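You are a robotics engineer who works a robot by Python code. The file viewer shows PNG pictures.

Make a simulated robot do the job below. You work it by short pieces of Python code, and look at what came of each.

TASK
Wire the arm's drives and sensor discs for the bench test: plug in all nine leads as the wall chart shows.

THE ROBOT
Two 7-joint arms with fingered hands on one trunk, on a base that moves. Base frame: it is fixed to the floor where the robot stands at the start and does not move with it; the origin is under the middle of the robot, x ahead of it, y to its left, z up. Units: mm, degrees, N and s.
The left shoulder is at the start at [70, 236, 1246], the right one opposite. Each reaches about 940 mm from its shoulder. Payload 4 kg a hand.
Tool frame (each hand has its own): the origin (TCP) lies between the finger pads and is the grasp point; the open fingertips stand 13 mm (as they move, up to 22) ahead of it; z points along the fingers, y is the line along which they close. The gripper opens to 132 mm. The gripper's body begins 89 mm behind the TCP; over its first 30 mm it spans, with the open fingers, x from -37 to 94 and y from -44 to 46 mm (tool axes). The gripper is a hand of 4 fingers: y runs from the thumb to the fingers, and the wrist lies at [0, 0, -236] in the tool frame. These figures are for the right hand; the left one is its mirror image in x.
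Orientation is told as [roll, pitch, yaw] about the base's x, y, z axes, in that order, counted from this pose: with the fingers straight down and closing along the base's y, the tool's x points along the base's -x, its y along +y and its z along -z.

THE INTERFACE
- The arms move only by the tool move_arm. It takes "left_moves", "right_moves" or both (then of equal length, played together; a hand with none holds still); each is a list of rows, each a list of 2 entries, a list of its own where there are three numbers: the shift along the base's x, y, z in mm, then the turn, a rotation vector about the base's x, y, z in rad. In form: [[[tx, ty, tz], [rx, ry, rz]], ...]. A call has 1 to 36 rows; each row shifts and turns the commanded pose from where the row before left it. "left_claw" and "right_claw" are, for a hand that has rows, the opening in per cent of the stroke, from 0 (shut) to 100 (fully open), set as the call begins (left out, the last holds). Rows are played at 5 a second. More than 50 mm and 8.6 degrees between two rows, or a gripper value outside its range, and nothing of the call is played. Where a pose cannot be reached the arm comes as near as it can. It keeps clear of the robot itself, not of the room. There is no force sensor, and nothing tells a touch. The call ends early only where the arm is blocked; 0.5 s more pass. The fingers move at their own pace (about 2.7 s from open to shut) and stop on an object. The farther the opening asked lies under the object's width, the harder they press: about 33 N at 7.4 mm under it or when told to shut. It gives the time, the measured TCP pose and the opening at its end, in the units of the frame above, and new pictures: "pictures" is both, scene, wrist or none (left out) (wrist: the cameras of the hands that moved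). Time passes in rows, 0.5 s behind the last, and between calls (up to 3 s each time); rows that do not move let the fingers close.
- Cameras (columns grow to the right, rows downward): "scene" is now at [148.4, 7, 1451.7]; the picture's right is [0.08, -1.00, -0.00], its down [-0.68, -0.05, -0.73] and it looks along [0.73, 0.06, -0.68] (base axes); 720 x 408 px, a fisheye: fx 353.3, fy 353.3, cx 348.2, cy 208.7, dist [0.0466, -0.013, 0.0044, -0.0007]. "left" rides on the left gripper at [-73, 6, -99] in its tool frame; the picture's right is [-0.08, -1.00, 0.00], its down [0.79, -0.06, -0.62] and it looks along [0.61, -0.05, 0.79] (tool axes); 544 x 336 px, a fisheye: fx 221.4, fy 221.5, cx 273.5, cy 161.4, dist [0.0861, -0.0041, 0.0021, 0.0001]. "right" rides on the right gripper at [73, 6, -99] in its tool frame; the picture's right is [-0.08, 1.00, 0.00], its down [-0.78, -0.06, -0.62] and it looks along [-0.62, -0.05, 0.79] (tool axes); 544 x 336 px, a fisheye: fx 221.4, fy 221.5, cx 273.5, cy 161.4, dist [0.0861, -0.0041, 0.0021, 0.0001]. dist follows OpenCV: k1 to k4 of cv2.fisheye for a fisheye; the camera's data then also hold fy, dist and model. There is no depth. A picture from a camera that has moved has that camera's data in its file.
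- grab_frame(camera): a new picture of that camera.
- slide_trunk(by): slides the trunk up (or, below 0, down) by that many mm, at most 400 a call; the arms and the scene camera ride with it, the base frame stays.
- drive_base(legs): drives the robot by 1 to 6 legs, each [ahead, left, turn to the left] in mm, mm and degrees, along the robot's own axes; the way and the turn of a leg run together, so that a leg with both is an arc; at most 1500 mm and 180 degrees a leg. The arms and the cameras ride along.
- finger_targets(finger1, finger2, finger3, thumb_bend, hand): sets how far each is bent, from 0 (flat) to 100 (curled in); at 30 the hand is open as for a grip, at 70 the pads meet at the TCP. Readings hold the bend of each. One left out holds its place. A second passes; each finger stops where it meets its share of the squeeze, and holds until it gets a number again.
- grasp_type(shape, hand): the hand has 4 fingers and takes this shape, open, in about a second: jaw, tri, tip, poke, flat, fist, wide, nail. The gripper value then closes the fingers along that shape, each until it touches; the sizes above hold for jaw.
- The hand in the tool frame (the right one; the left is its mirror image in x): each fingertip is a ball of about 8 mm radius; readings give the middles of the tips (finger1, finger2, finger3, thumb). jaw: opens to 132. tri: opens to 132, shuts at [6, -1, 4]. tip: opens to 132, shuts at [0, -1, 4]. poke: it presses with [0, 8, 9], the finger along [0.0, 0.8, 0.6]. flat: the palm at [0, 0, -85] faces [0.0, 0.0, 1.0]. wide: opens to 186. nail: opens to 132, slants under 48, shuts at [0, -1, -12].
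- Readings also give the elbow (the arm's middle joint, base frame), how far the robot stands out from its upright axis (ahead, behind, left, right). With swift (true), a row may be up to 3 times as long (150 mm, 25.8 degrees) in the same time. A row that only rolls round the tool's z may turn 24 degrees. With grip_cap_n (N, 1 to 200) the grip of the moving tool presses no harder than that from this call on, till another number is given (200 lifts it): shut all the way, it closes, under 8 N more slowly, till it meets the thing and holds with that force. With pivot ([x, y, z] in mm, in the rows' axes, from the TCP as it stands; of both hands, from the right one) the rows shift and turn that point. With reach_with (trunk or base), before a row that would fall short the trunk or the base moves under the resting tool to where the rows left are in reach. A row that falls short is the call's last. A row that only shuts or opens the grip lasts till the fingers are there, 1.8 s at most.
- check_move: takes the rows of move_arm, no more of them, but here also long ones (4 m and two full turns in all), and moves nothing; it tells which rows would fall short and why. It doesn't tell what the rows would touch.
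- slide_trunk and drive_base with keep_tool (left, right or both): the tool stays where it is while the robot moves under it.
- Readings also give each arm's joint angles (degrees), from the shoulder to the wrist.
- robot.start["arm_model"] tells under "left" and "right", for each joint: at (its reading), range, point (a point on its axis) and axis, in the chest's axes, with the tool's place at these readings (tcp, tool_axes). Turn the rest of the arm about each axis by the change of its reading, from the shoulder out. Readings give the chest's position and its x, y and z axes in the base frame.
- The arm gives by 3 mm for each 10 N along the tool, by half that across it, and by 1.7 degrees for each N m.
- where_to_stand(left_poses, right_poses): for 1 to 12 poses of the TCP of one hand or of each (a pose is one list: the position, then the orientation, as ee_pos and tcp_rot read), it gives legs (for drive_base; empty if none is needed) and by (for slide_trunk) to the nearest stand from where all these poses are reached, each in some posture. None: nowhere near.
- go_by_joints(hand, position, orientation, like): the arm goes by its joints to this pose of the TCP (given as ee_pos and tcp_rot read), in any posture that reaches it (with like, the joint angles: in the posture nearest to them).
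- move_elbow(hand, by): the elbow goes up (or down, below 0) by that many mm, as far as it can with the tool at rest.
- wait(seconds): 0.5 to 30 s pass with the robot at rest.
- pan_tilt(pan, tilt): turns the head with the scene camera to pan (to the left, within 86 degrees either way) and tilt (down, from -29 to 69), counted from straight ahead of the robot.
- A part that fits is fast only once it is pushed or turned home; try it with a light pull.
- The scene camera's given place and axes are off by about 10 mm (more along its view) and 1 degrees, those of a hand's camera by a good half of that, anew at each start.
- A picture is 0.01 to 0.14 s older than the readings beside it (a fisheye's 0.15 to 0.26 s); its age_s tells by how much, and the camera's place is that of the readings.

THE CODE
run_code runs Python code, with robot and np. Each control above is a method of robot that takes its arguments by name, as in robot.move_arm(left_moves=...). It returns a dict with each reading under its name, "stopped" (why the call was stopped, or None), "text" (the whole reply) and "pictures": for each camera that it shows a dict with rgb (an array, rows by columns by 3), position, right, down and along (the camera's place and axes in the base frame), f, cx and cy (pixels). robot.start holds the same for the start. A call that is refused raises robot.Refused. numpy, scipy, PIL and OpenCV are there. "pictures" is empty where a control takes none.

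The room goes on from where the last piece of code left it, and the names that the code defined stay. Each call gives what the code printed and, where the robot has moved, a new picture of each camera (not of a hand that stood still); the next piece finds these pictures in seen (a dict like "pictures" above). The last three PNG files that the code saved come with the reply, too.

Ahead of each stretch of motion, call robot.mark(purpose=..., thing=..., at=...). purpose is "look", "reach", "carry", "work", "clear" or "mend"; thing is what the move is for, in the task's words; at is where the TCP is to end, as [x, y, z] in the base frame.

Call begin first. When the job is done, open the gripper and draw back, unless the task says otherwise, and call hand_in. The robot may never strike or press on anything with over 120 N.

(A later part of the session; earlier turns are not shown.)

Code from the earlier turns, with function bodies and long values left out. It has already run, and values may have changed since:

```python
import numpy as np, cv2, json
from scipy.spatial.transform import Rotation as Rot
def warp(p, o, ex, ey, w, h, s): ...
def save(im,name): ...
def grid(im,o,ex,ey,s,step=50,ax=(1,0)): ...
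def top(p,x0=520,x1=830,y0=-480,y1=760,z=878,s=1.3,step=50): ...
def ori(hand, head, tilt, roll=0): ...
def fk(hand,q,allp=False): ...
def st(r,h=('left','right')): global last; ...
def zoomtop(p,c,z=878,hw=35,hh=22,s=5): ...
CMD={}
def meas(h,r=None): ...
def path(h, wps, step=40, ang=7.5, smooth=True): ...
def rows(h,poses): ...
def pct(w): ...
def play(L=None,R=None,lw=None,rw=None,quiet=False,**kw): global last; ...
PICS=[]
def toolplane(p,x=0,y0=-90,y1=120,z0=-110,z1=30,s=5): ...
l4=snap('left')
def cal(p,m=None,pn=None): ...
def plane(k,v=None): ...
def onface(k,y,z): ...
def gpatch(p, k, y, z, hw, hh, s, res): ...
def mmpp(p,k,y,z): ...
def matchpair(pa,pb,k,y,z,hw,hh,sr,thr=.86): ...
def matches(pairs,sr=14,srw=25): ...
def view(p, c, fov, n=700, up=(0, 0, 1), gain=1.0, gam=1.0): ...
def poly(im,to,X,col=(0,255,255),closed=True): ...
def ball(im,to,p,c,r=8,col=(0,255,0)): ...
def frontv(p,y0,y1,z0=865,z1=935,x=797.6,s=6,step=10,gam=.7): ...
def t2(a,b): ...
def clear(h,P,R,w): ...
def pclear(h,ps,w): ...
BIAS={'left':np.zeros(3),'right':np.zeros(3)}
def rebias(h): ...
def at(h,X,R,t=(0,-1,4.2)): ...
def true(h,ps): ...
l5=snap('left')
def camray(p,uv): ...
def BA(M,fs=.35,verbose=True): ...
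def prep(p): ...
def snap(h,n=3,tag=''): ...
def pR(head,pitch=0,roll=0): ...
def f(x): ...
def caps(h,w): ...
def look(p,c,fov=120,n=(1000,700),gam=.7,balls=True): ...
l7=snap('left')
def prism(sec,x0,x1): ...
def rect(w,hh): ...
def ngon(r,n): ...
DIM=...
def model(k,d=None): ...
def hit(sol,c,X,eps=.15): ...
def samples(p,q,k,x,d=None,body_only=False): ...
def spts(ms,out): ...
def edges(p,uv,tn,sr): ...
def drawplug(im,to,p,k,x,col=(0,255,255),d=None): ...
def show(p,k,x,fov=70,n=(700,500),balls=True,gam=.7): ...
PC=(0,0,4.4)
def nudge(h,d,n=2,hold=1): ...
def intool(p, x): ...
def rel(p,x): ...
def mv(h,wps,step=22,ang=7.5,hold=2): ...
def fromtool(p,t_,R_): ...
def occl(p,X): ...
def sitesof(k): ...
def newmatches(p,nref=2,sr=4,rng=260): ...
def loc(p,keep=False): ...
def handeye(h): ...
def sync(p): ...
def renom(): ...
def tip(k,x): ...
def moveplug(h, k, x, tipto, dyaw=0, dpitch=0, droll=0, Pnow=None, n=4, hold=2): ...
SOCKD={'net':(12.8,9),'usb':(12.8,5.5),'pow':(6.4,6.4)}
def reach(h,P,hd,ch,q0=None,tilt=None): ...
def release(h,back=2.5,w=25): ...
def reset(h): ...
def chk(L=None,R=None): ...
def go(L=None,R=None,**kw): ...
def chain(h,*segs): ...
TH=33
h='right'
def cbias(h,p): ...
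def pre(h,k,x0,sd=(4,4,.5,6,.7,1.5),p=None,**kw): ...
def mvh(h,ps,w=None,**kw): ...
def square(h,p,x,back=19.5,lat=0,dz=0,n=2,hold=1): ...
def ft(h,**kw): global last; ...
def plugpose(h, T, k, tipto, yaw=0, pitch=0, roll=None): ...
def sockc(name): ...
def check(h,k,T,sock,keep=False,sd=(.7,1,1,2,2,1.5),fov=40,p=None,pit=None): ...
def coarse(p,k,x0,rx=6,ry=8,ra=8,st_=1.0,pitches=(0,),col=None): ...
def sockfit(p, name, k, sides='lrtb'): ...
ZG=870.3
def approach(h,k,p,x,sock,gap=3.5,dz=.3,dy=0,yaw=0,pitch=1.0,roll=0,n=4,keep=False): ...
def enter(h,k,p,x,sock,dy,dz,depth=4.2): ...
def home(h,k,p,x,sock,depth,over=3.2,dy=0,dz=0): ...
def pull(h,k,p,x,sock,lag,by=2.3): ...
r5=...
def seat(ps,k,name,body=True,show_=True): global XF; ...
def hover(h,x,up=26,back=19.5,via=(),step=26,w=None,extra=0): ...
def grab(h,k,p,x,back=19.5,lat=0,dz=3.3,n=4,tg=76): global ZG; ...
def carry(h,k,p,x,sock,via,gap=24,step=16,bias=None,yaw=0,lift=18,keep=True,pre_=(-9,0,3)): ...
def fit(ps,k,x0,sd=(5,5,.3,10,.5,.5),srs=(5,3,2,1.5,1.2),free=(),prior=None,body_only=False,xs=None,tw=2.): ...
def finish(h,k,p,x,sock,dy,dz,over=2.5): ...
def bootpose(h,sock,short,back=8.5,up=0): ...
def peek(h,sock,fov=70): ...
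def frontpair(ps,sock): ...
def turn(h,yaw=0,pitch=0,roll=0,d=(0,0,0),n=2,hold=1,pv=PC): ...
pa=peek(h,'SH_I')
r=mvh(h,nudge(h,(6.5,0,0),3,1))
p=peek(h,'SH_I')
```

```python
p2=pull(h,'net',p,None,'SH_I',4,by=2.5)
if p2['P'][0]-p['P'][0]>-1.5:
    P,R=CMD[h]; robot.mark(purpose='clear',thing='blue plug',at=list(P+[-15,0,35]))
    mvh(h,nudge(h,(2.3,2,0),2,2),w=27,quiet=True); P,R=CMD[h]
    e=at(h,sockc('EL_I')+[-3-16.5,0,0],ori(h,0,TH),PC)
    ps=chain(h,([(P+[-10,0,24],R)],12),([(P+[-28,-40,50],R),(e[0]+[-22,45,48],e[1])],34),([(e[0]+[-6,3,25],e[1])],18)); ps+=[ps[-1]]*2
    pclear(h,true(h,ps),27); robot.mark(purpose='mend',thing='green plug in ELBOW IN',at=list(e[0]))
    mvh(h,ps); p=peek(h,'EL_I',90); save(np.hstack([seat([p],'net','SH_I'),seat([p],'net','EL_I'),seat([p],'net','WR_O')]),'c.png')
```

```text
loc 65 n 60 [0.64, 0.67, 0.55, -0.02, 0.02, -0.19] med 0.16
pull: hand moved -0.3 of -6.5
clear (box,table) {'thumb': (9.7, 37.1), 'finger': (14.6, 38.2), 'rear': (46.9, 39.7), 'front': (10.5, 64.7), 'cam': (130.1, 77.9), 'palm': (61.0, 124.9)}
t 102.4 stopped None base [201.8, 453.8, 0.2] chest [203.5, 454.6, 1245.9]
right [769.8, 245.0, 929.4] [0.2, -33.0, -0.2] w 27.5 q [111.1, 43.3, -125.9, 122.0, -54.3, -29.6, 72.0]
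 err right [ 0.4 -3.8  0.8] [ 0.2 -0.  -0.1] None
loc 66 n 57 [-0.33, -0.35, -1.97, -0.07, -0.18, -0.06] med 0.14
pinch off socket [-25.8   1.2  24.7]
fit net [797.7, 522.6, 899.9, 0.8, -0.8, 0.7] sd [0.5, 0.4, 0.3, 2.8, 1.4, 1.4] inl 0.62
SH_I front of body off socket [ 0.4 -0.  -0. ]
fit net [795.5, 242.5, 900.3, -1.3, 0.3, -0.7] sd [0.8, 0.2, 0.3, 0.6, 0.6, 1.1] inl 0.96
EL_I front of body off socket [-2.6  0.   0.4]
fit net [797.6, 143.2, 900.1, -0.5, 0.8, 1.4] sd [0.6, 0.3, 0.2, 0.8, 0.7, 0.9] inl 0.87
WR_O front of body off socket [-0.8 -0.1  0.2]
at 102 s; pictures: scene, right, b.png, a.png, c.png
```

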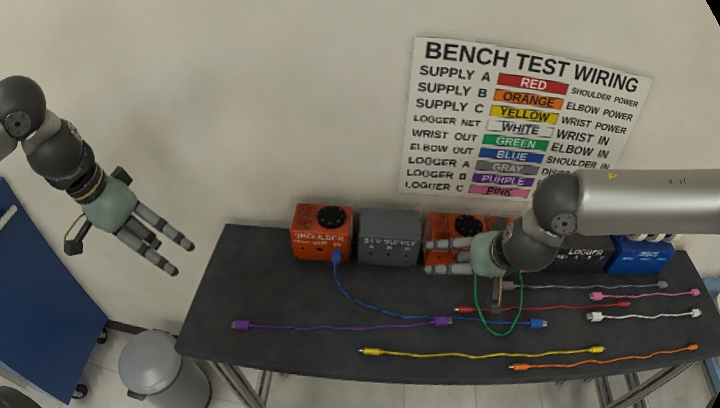

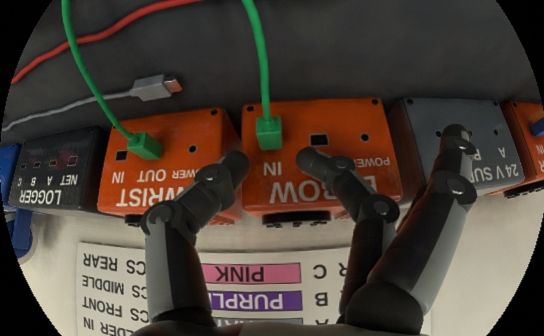

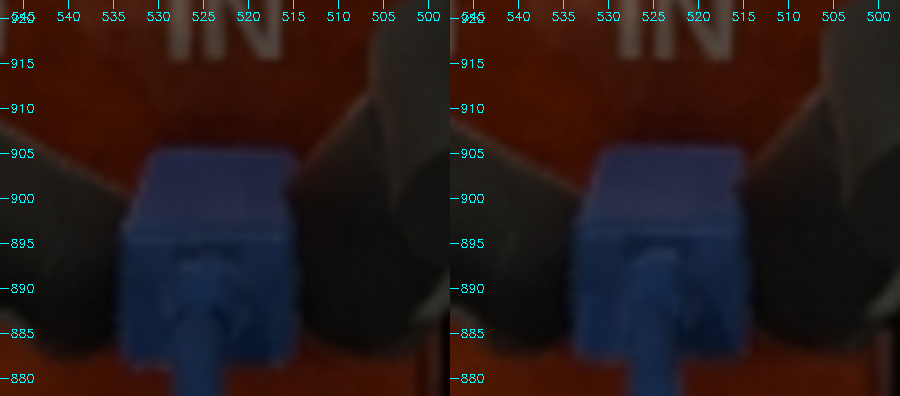

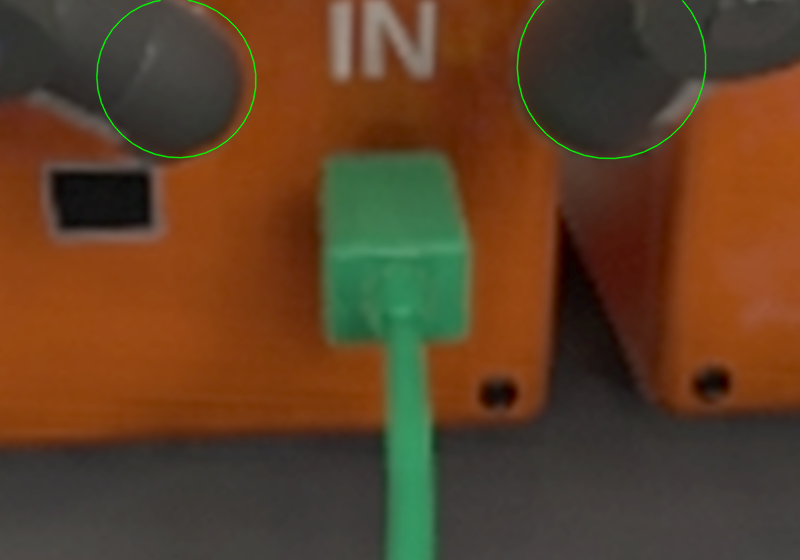

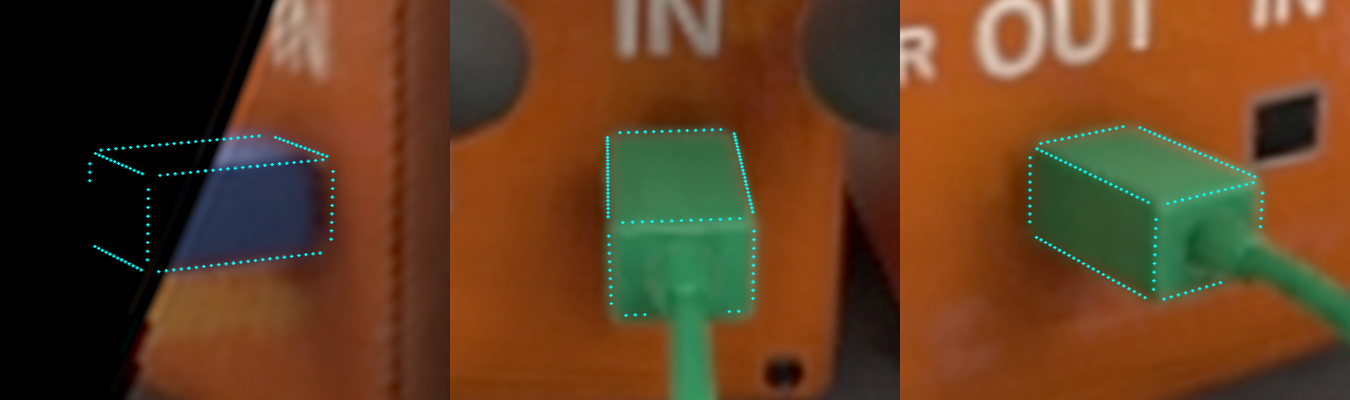

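```python
def close(h,w=5,cap=30):
    r=mvh(h,[CMD[h]],w=w,grip_cap_n=cap,quiet=True); print('w',r[h+'_grip_width'],r[h+'_bend']); ft(h,finger1=0,finger3=0)
def press(h,k,sock,p,short,over=3.5):
    Sc=sockc(sock); robot.mark(purpose='work',thing='plug into '+sock,at=list(CMD[h][0]+[short+over,0,0]))
    mvh(h,nudge(h,(short+over,0,0),3,1),quiet=True); p2=peek(h,sock); adv=p2['P'][0]-p['P'][0]; print('pressed: advanced %.1f of %.1f'%(adv,short+over)); return p2,short+over-adv
d=sockc('EL_I')+[-22.5,0,0]-(p['P']+p['R']@PC); print(d)
mvh(h,turn(h,.3,d=d,n=4,hold=1),quiet=True); p0=peek(h,'EL_I'); close(h); pa=peek(h,'EL_I'); seat([pa],'net','EL_I')
save(frontpair([p0,pa],'EL_I'),'b.png')
```

```text
[  3.3  -1.2 -24.7]
loc 67 n 47 [-0.28, 0.52, -1.85, -0.05, -0.15, -0.03] med 0.16
pinch off socket [-24.   -0.9   0.7]
w 11.5 [9.0, 67.0, 9.0, 67.0]
[[23.0, 101.2, -9.7], [0.1, 13.1, 4.9], [-22.8, 104.7, -13.4], [-0.1, -13.4, 2.7]] [2.0, 67.0, 0.0, 67.0]
loc 68 n 59 [0.12, -0.26, -1.53, -0.05, -0.14, -0.03] med 0.14
pinch off socket [-23.5  -0.6  -0.3]
fit net [796.3, 242.5, 900.1, -2.8, 2.3, -1.3] sd [1.1, 0.2, 0.3, 0.9, 0.5, 1.0] inl 0.94
EL_I front of body off socket [-1.8  0.   0.2]
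at 106 s; pictures: scene, right, a.png, b.png
```

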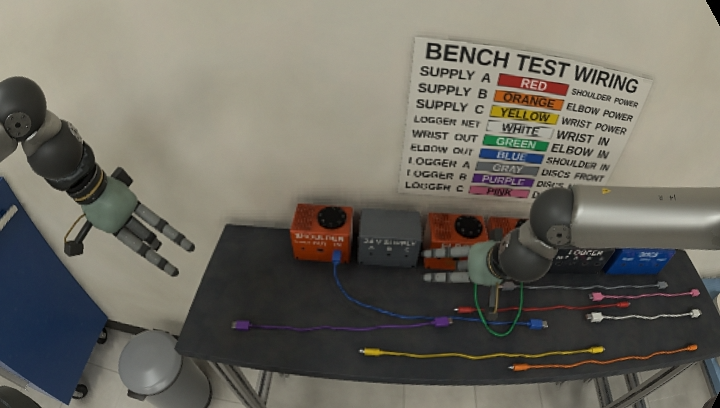

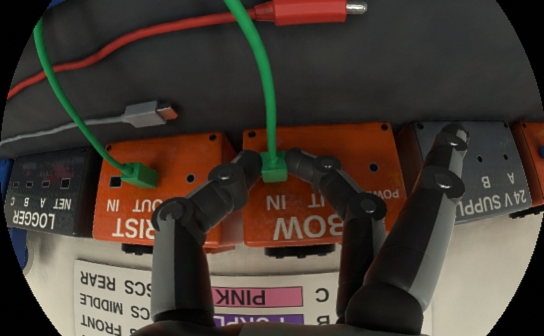

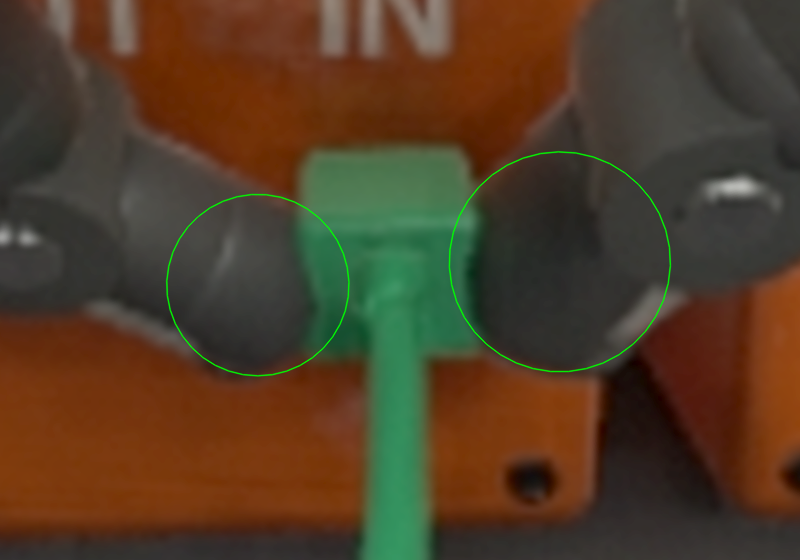

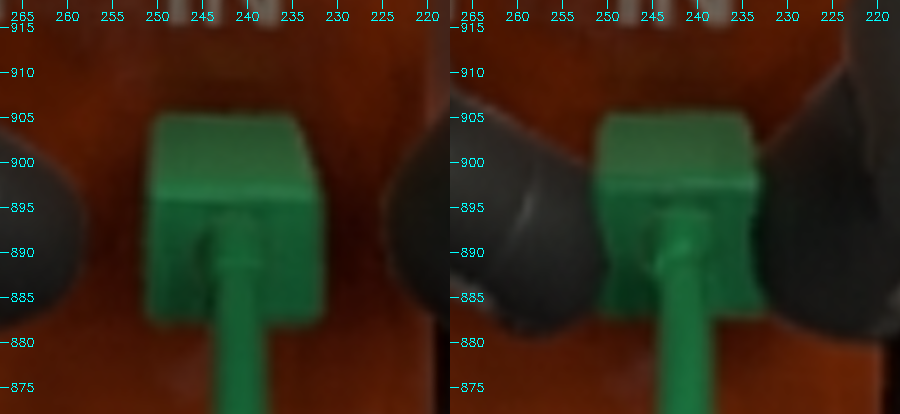

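```python
p,lag=press(h,'net','EL_I',pa,3,over=4.5)
p2=pull(h,'net',p,None,'EL_I',lag,by=2.3); save(frontpair([pa,p,p2],'EL_I'),'b.png')
```

```text
loc 69 n 58 [-0.52, -0.05, -0.38, -0.07, -0.08, -0.06] med 0.12
pinch off socket [-20.8  -0.2  -0.8]
pressed: advanced 2.7 of 7.5
loc 70 n 59 [-0.25, 0.21, -0.74, -0.11, -0.07, 0.05] med 0.12
pull: hand moved -0.2 of -7.1
at 108 s; pictures: scene, a.png, b.png
```

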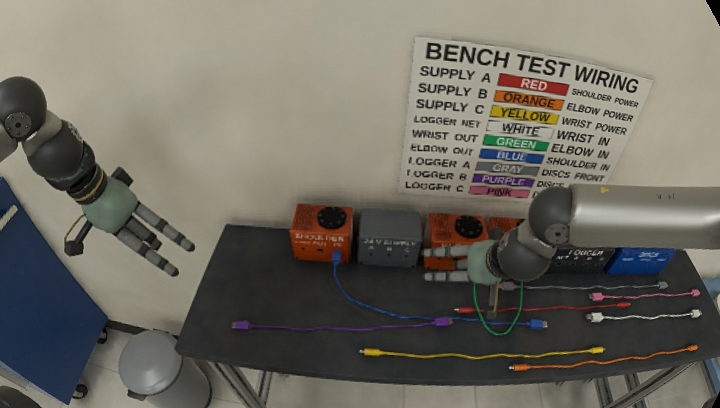

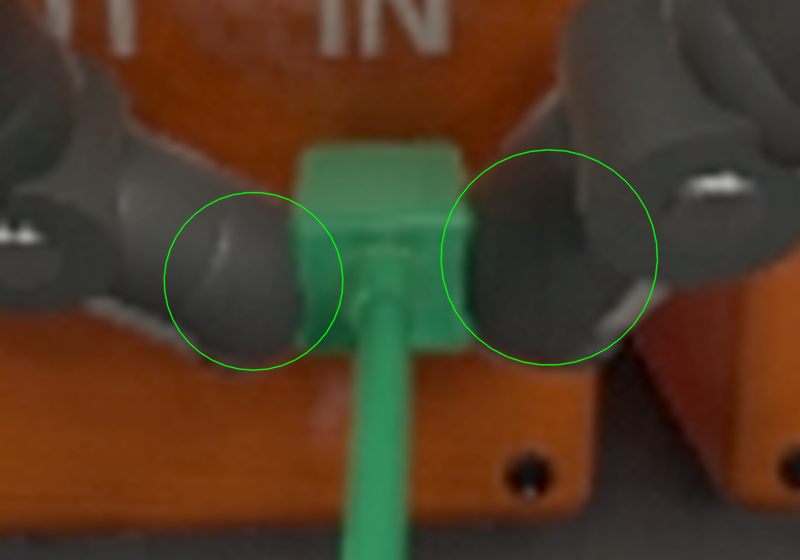

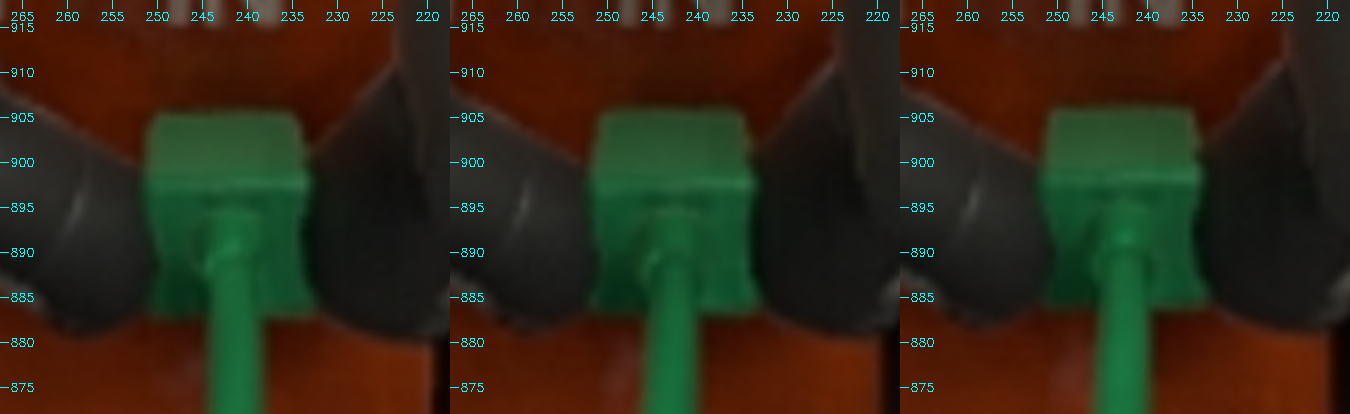

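```python
s15=snap('scene')
def cutx(ps,x,y0,y1,z0=860,z1=910,s=5):
    return [grid(warp(cal(p),(x,y1,z1),(0,-1,0),(0,0,-1),y1-y0,z1-z0,s),(x,y1,z1),(0,-1,0),(0,0,-1),s,10) for p in ps]
rowsim=[]
for xx in(712,698,684):
    a=cutx([r5,PICS[66],PICS[55]],xx,120,290,s=4); m=np.maximum(np.maximum(a[0],a[1]),a[2]); rowsim.append(np.hstack([np.maximum(a[0],a[1]),np.maximum(a[0],a[2])]))
save(np.vstack(rowsim),'a.png')
save(top(cal(s15),z=866,y0=-100,y1=740,s=1.8),'b.png')
```

```text
at 108 s; pictures: a.png, b.png
```

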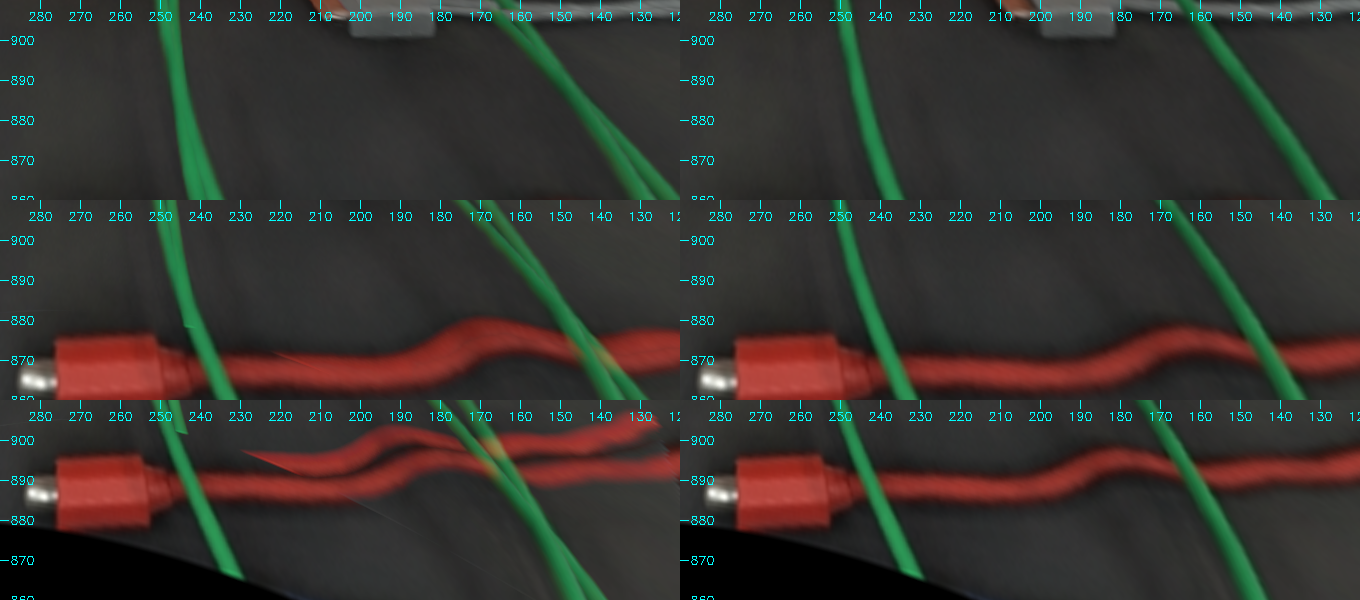

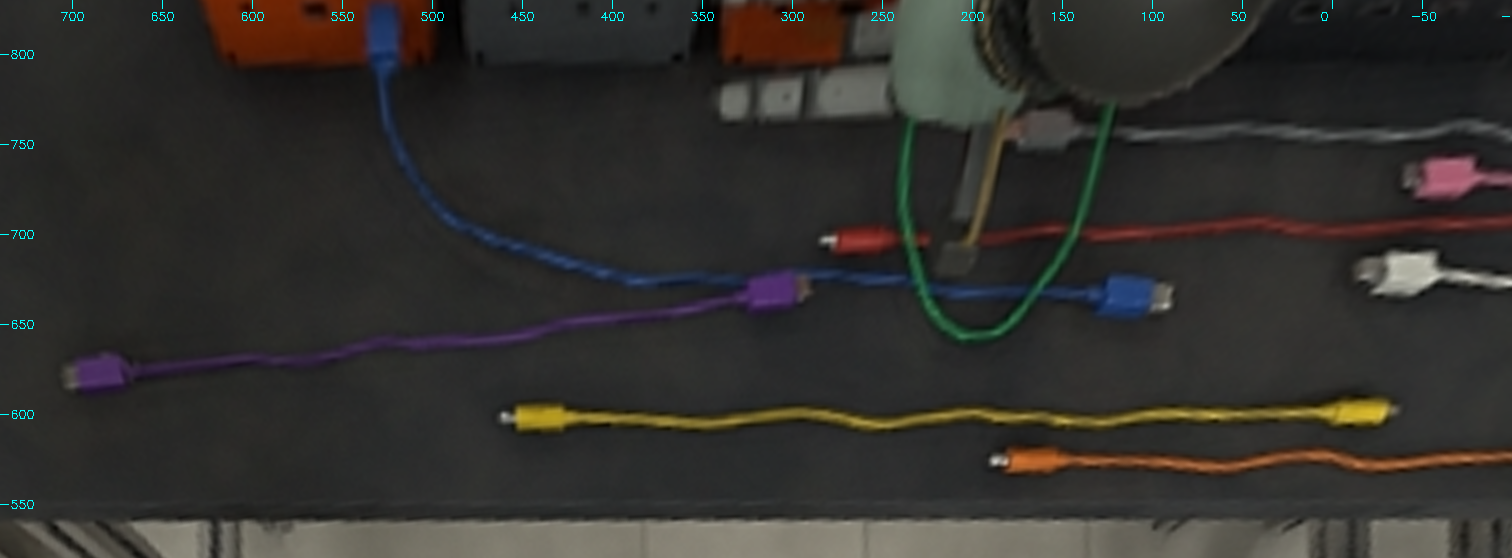

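```python
DIM['pow']=dict(L=25.8,W=12.4,H=10.8,tl=8.5,tw=4.6,th=4.6)
r=release(h,back=2.3,w=24); P,R=CMD[h]; BIAS[h]=np.array([.3,-3.6,0.])
THING='red lead, left plug'; xr=np.array([698.2,276,866,89.5,0,30])
xh=xr.copy(); xh[0]+=4
r=hover(h,xh,up=34,via=[(P+[-8,0,26],R),(P+[-35,8,45],pR(25)@R)],step=16,w=None)
p=snap(h); loc(p); sync(p); print(p['P'])
save(look(p,(700,262,868),80,(900,600))[0],'a.png'); save(seat([p],'net','SH_I'),'b.png')
```

```text
clear (box,table) {'thumb': (15.1, 34.4), 'finger': (16.6, 35.5), 'rear': (46.3, 37.0), 'front': (9.9, 62.1), 'cam': (72.3, 75.3), 'palm': (65.2, 122.2)}
t 113.0 stopped None base [201.8, 453.8, 0.2] chest [204.1, 453.6, 1241.8]
right [701.5, 252.1, 910.3] [0.2, -33.0, 89.1] w 26.3 q [107.1, 58.8, -125.3, 108.0, -41.9, 23.6, -36.5]
 err right [-0.2 -3.6  2.3] [ 0.   0.2 -0.3] None
loc 72 n 18 [0.65, 0.27, 0.06, 0.01, 0.06, -0.12] med 0.33
[701.4 251.4 909.2]
fit net [796.2, 522.6, 899.6, -0.0, 2.2, -1.0] sd [0.6, 0.4, 0.3, 2.7, 1.5, 1.7] inl 0.69
SH_I front of body off socket [-1.1 -0.  -0.3]
at 113 s; pictures: scene, right, a.png, b.png
```

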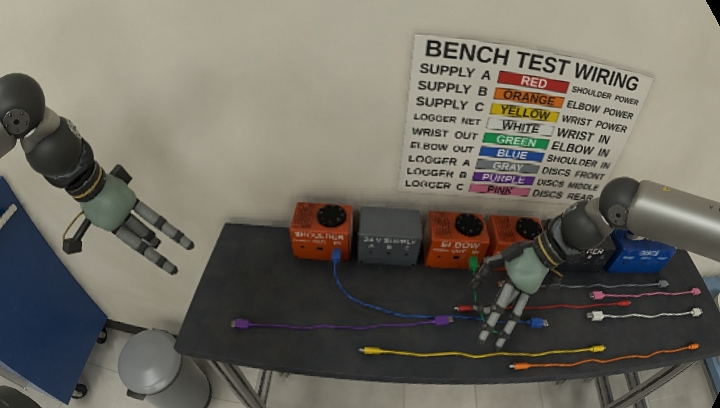

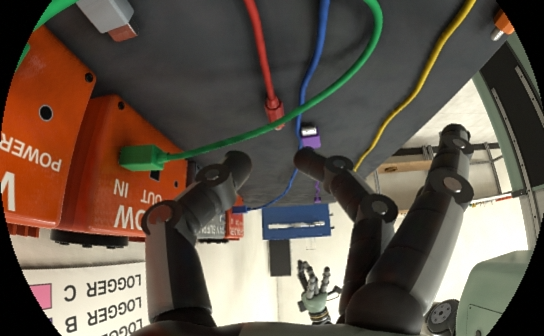

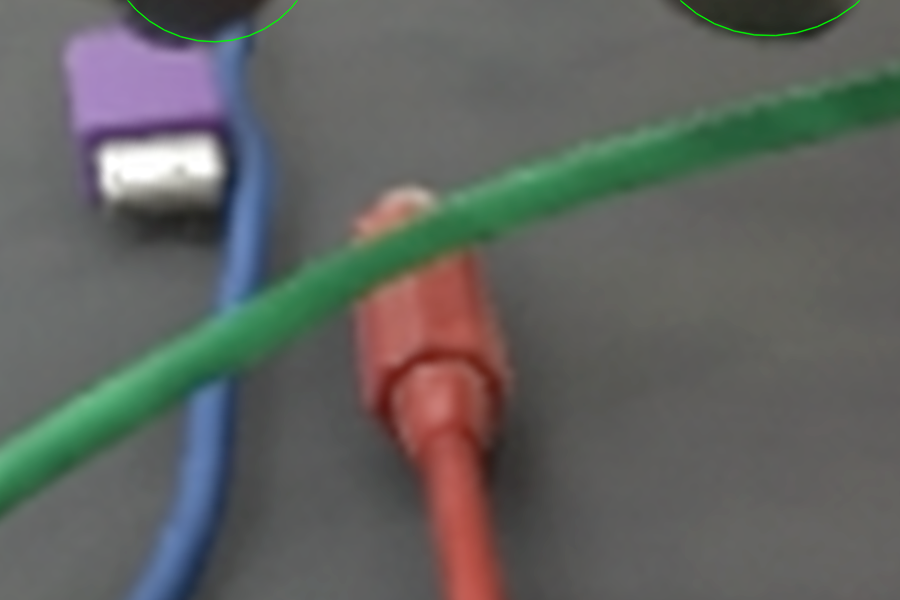

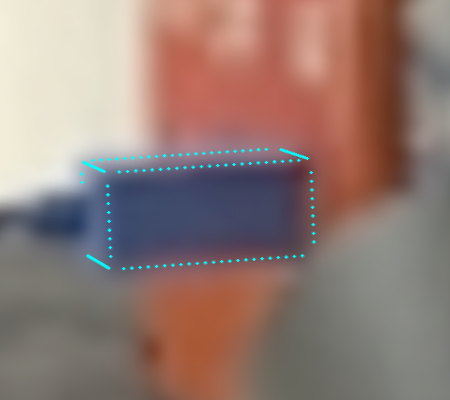

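```python
NG=[8]
def model(k,d=None):
    d=d or DIM[k]
    if k=='pow':
        n=NG[0]; r=d['W']/2
        sec=[(r*np.cos(2*np.pi*(i+(.5 if n==8 else 0))/n),r*np.sin(2*np.pi*(i+(.5 if n==8 else 0))/n)) for i in range(n)]
        b=prism(sec,-d['L'],0); b['n']=6
        return [b,prism(ngon(d['tw']/2,12),0,d['tl'])]
    return [prism(rect(d['W'],d['H']),-d['L'],0),prism(rect(d['tw'],d['th']),0,d['tl'])]
pp=[PICS[39],PICS[70],PICS[72]]; out=[]
for n,rolls in((6,(0,30)),(8,(0,22))):
    NG[0]=n
    for roll in rolls:
        x_=fit(pp,'pow',[698.2,276,866,89.5,0,roll],sd=(3,3,1,5,1,15),srs=(2,1.5,1),free=('W',),body_only=True)
save(np.vstack([np.hstack([look(q,c,32,(450,400),balls=False,gam=.6)[0] for q,c in row]) for row in([(l7,(703,272,866)),(l5,(705,268,866)),(PICS[72],(698,258,866))],[(PICS[70],(698,275,866)),(PICS[68],(698,275,866)),(l4,(705,275,866))])]),'a.png')
seat([p],'net','EL_I');
```

```text
fit pow [697.4, 276.1, 866.4, 92.2, 0.2, 3.5, 11.4] sd [0.2, 0.1, 0.2, 0.6, 0.7, 2.1, 0.1] inl 0.74
fit pow [696.1, 275.6, 867.8, 91.4, -0.8, 28.8, 11.2] sd [0.2, 0.1, 0.2, 0.6, 0.6, 0.9, 0.1] inl 0.87
fit pow [697.2, 275.9, 866.5, 92.7, 0.7, 7.5, 11.6] sd [0.1, 0.1, 0.2, 0.4, 0.5, 0.5, 0.1] inl 0.78
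fit pow [697.4, 276.0, 866.3, 92.3, 0.4, 6.6, 11.7] sd [0.1, 0.1, 0.2, 0.5, 0.5, 0.7, 0.1] inl 0.75
fit net [797.1, 242.5, 900.3, -2.5, -0.1, 0.0] sd [0.4, 0.3, 0.2, 1.1, 0.5, 0.7] inl 0.79
EL_I front of body off socket [-1.   0.   0.4]
at 113 s; pictures: a.png
```

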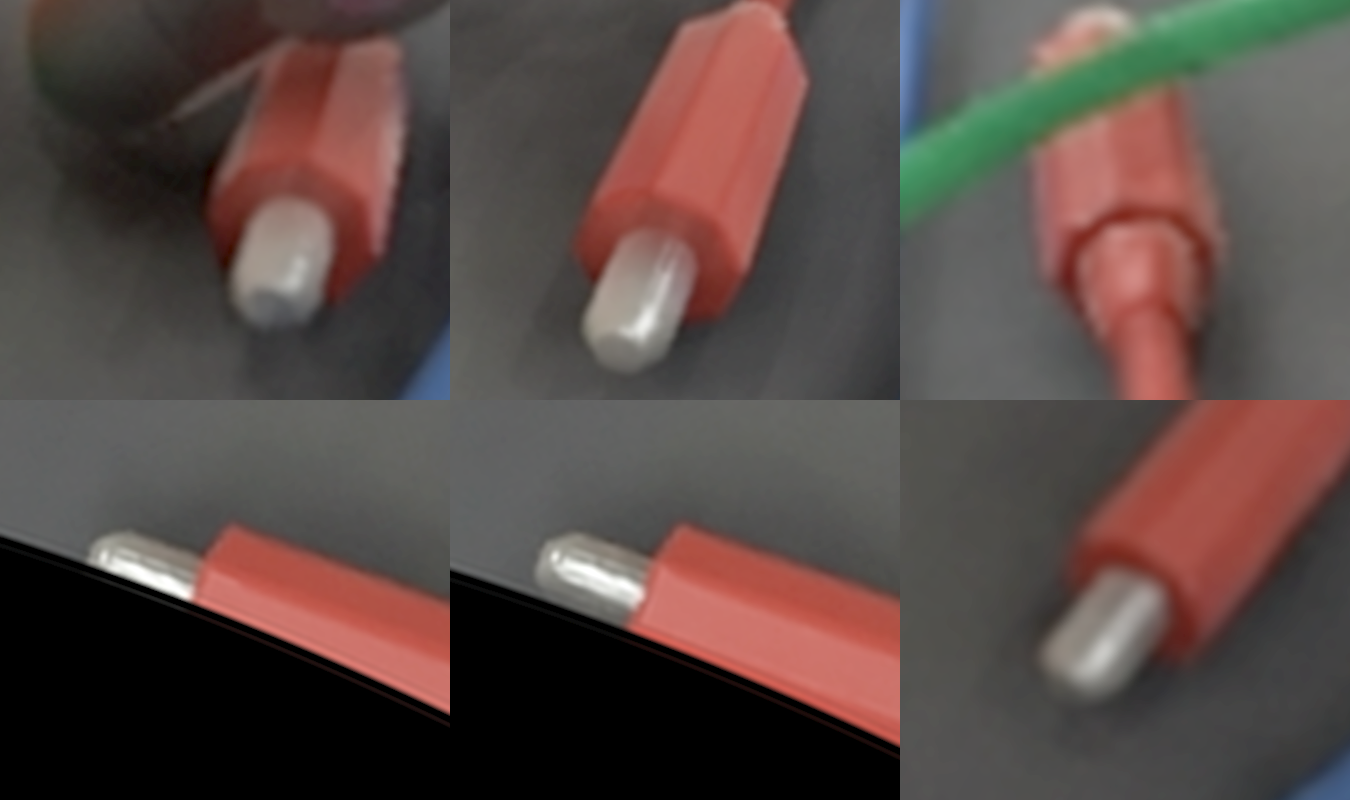

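```python
NG[0]=8; DIM['pow']=dict(L=25.8,W=11.8,H=10.9,tl=8.7,tw=5.4,th=5.4); SOCKD['pow']=(6,6)
x=np.array([697.4,276,866.3,92.2,0,6.])
def down(h,p,x,back=19.5,lat=0,dz=3.3,n=4,w=None):
    global ZG
    ZG_=ZG; ZG=x[2]+dz; ps=square(h,p,x,back,lat,n=n,hold=1); ZG=ZG_; return mvh(h,ps,w=w,quiet=True)
robot.mark(purpose='reach',thing=THING,at=[702,255,874])
r=down(h,p,x,back=18.5,lat=-4.5,dz=3.2,n=5,w=19); print(r['right_fingertips'])
p,x=pre(h,'pow',x,rx=3,ry=4,ra=4)
```

```text
square [  1.3   3.9 -36.1] [ 0.1 -0.   2.8]
[[22.6, 101.2, -10.8], [0.1, 18.1, 5.4], [-22.4, 102.6, -12.1], [-0.1, -17.8, 3.2]]
loc 73 n 11 [-0.22, 0.66, -0.07, 0.01, -0.01, -0.07] med 0.18
fit pow [698.5, 278.3, 866.1, 85.7, -0.3, 5.9] sd [0.3, 1.4, 0.4, 1.0, 0.6, 1.4] inl 0.56
pinch in plug frame [-20.2  -6.2   5.7] plug yaw,pitch,roll at nominal hand [-6.3 -0.3  6.2]
hand [703.8 255.3 874.9] pinch [703.7 257.7 871.2]
at 115 s; pictures: scene, right, a.png
```

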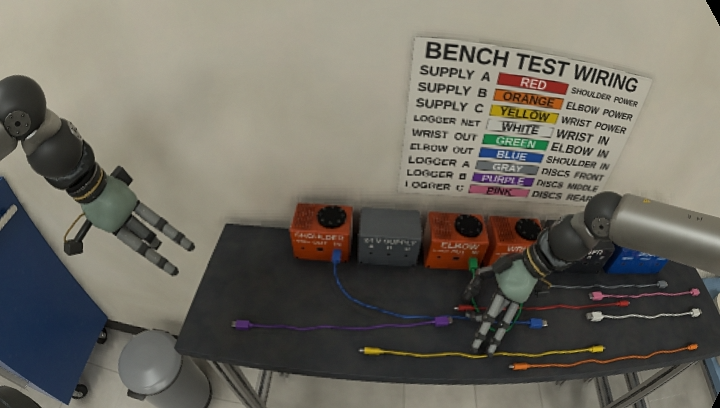

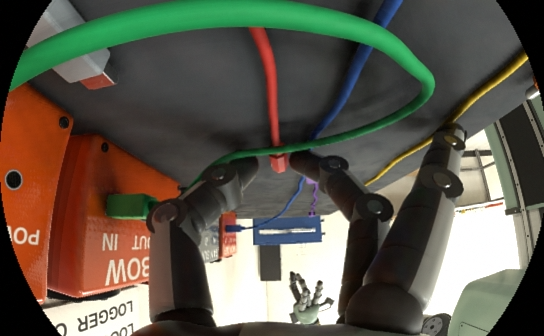

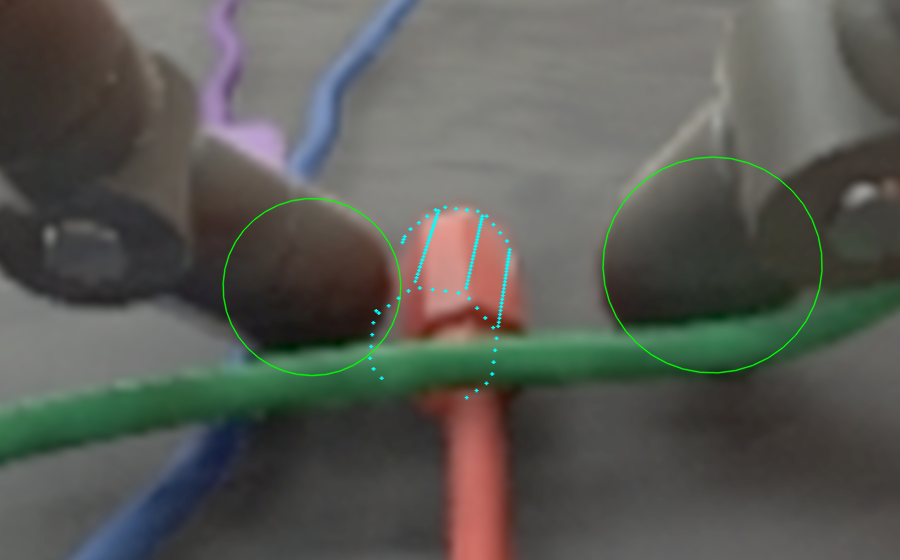

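```python
close(h,w=2,cap=15)
P,R=CMD[h]; robot.mark(purpose='carry',thing='red lead to SHOULDER POWER',at=list(P+[4,45,20]))
ps=chain(h,([(P+[0,3,7],R)],5),([(P+[4,45,18],R)],12)); ps+=[ps[-1]]
r=mvh(h,ps); print(r['right_fingertips'])
p=snap(h); loc(p); sync(p)
T=(np.array(PC)+ori(h,0,TH).T@[19,0,-5],ori(h,0,TH).T@pR(0,0,6))
save(look(p,p['P']+p['R']@PC,50,(900,700))[0],'a.png')
```

```text
w 7.2 [2.0, 68.0, 1.0, 67.0]
[[22.6, 101.2, -10.8], [0.3, 11.4, 5.9], [-23.3, 104.5, -15.1], [-0.4, -13.3, 4.0]] [2.0, 67.0, 0.0, 69.0]
t 118.1 stopped None base [201.8, 453.8, 0.2] chest [203.4, 454.4, 1246.3]
right [706.9, 299.4, 890.8] [0.1, -32.9, 92.1] w 101.0 q [99.2, 52.6, -118.8, 106.0, -41.6, 20.1, -35.5]
 err right [-0.1 -5.2  0.9] [-0.2  0.1 -0.1] None
[[22.6, 101.2, -10.8], [0.0, 10.8, 5.3], [-23.3, 104.5, -15.1], [-0.6, -11.4, 4.2]]
loc 74 n 29 [0.72, 0.33, -0.5, 0.05, -0.09, -0.09] med 0.17
at 118 s; pictures: scene, right, a.png
```

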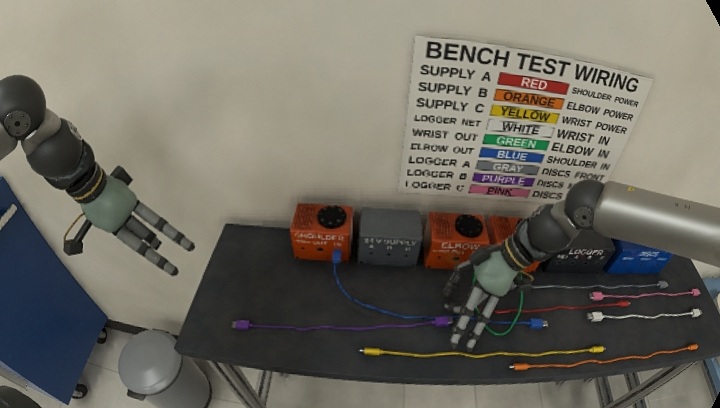

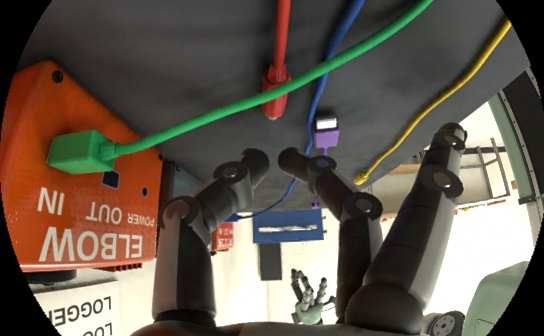

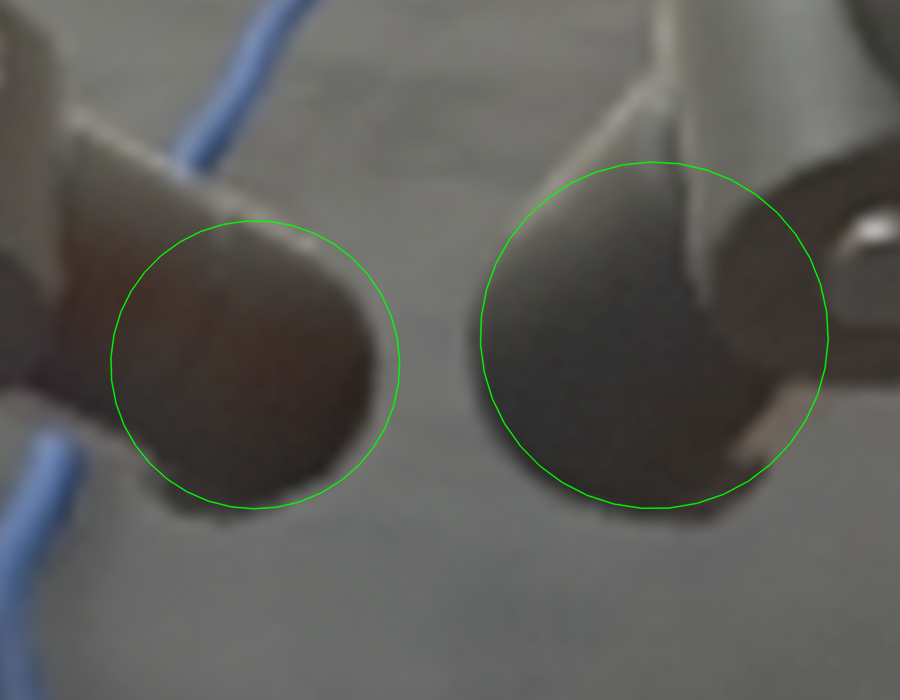

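```python
x=fit([p],'pow',coarse(p,'pow',[702,277,866.3,91,0,6],rx=6,ry=5,ra=6),sd=(4,4,.3,5,.5,20),srs=(1.5,1.2,1))
save(show(p,'pow',x,fov=50,n=(700,600),balls=False),'a.png'); save(top(cal(p),x0=640,x1=760,y0=220,y1=360,z=864,s=6,step=10),'b.png')
seat([p],'net','EL_I');
```

```text
fit pow [702.4, 275.1, 866.3, 88.1, -0.2, 8.6] sd [0.1, 0.4, 0.3, 0.3, 0.4, 2.5] inl 0.73
fit net [796.7, 242.6, 900.1, -0.6, 2.4, 0.9] sd [0.3, 0.2, 0.1, 0.4, 0.3, 0.5] inl 0.81
EL_I front of body off socket [-1.4  0.1  0.2]
at 118 s; pictures: a.png, b.png
```

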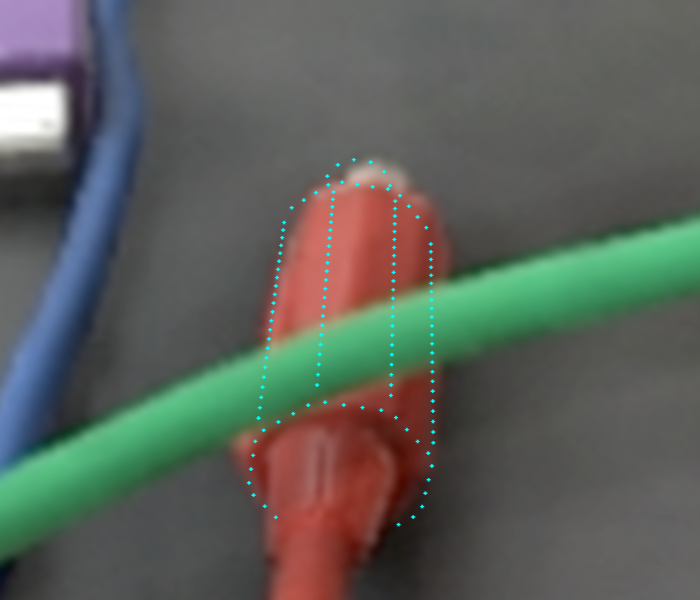

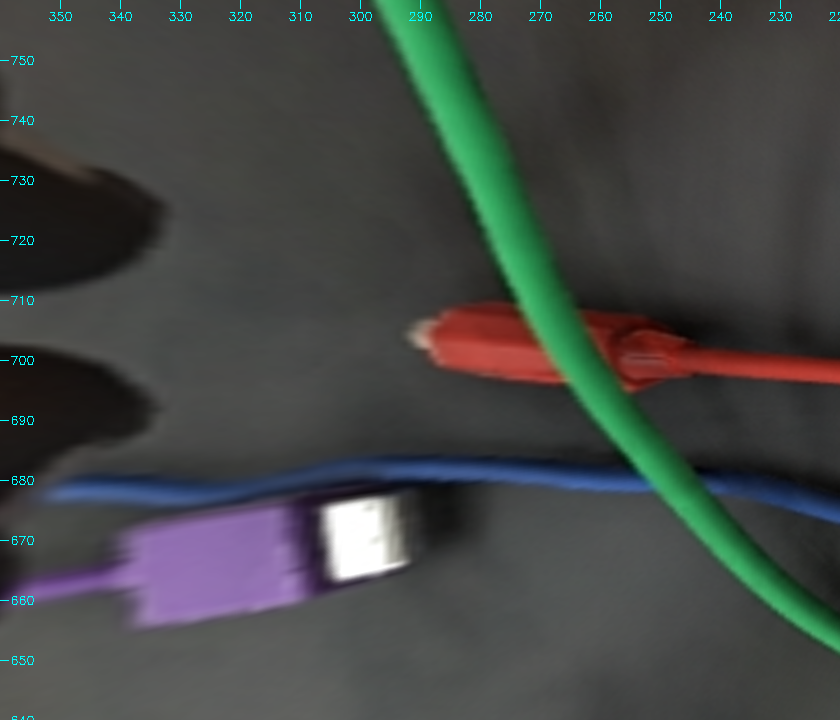

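```python
cbias(h,p); Rg=ori(h,86,TH); robot.mark(purpose='mend',thing=THING,at=[716,296,878])
ps=chain(h,([at(h,(702.8,272,884),Rg,(0,1,4.4))],12),([at(h,(702.4,266,874.2),Rg,(0,1,4.4))],5),([at(h,(716,296,874.2),ori(h,82,TH),(0,1,4.4))],8),([at(h,(716,295,881),ori(h,82,TH),(0,1,4.4))],7)); ps+=[ps[-1]]
r=mvh(h,ps); p=snap(h); loc(p); sync(p)
x=fit([p],'pow',coarse(p,'pow',[717,305,866.3,82,0,20],rx=8,ry=8,ra=8),sd=(4,4,.3,5,.5,20),srs=(1.5,1.2,1))
save(show(p,'pow',x,fov=70,n=(800,600)),'a.png'); save(look(PICS[74],sockc('EL_I')+[-8,0,0],45,(600,450),balls=False)[0],'b.png')
```

```text
bias [-0.2 -4.2  1. ]
t 121.0 stopped None base [201.8, 453.8, 0.2] chest [204.5, 454.1, 1241.4]
right [717.5, 292.3, 884.2] [0.2, -32.9, 81.7] w 100.8 q [98.7, 55.2, -119.0, 108.1, -38.8, 14.4, -27.3]
 err right [ 0.6 -4.4  0.5] [-0.1  0.2 -0.2] None
loc 75 n 20 [0.62, 0.59, 0.38, 0.06, -0.04, -0.16] med 0.23
fit pow [716.7, 298.5, 866.4, 82.2, 0.2, 25.8] sd [0.2, 0.8, 0.3, 0.6, 0.4, 2.3] inl 0.74
at 121 s; pictures: scene, right, a.png, b.png
```

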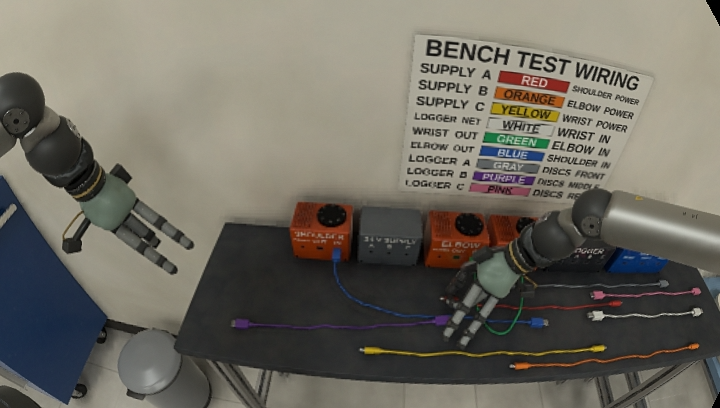

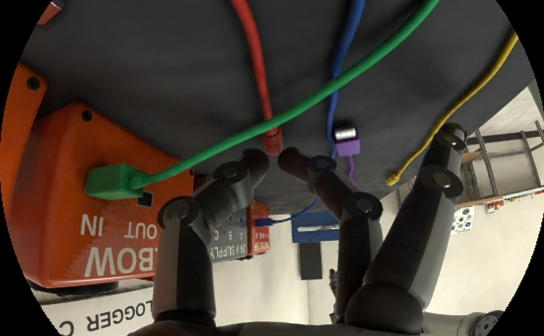

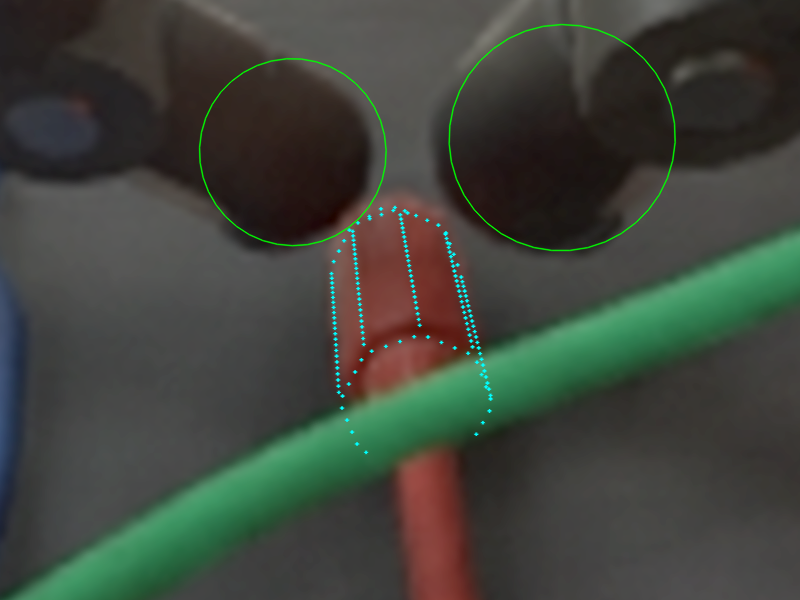

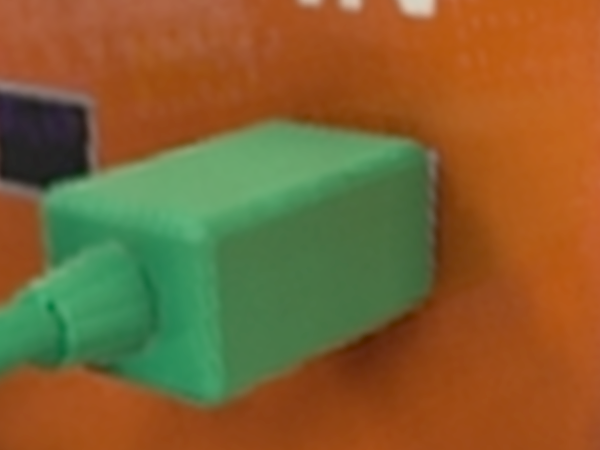

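```python
x[1]+=1; P,R=CMD[h]; robot.mark(purpose='reach',thing=THING,at=[714,279,874])
ZG_=ZG; ZG=x[2]+1.8; e=square(h,p,x,18.5,0,n=1,hold=0)[-1]; ZG=ZG_
ps=[(P+(e[0]-P)*[.4,.4,0],R),(P+(e[0]-P)*[.8,.8,0],e[1]),(e[0]+[0,0,10],e[1]),(e[0]+[0,0,5],e[1]),e,e]
r=mvh(h,ps,w=18); print(r['right_fingertips']); p0=snap(h); loc(p0); sync(p0); print('pinch',p0['P']+p0['R']@PC)
r=mvh(h,[CMD[h]],w=0,grip_cap_n=20); print(r['right_fingertips']); p1=snap(h); loc(p1); sync(p1); print('pinch',p1['P']+p1['R']@PC)
r=mvh(h,nudge(h,(0,1,14),4,0)); print(r['right_fingertips']); p=snap(h); loc(p); sync(p); print('pinch',p['P']+p['R']@PC)
save(np.hstack([look(q,q['P']+q['R']@PC,45,(480,480))[0] for q in(p0,p1,p)]),'a.png')
```

```text
square [ -3.7 -13.2 -11.5] [ 0.2 -0.   0.4]
t 122.4 stopped None base [201.8, 453.8, 0.2] chest [204.2, 454.4, 1240.8]
right [713.9, 279.3, 875.6] [0.0, -33.4, 82.4] w 16.0 q [97.7, 56.8, -119.5, 107.4, -38.1, 15.3, -30.2]
 err right [ 0.8 -4.1  3.5] [ 0.2 -0.  -0. ] None
[[22.6, 101.2, -10.8], [-0.1, 17.0, 4.6], [-23.0, 103.4, -11.5], [-1.0, -18.0, 4.0]]
loc 76 n 18 [0.36, 0.16, -0.82, -0.05, -0.04, 0.0] med 0.09
pinch [714.8 281.7 871.9]
t 123.5 stopped None base [201.8, 453.8, 0.2] chest [204.6, 454.4, 1240.7]
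right [715.4, 280.5, 874.6] [0.0, -33.4, 82.4] w 4.3 q [97.7, 56.8, -119.5, 107.4, -38.1, 15.3, -30.2]
 err right [ 2.3 -2.9  2.5] [ 0.2 -0.  -0. ] None
[[23.1, 96.8, -6.9], [-0.8, 6.7, 5.4], [-22.4, 100.4, -10.3], [-0.8, -12.7, 2.4]]
loc 77 n 18 [0.41, 0.66, -1.6, -0.05, -0.09, -0.08] med 0.18
pinch [715.3 281.5 872.3]
t 124.8 stopped None base [201.8, 453.8, 0.2] chest [203.2, 454.4, 1242.0]
right [712.9, 278.7, 886.5] [0.4, -33.4, 82.1] w 0.0 q [98.9, 57.2, -118.8, 108.5, -39.7, 15.7, -29.1]
 err right [-0.2 -5.7  0.4] [ 0.3  0.3 -0.1] None
[[23.6, 98.2, -7.9], [-0.2, 4.6, 5.4], [-22.4, 100.4, -10.3], [-1.0, -10.7, 3.2]]
loc 78 n 18 [-0.89, 0.31, 0.29, 0.05, -0.06, -0.09] med 0.18
pinch [714.3 281.7 882.8]
at 125 s; pictures: scene, right, a.png
```

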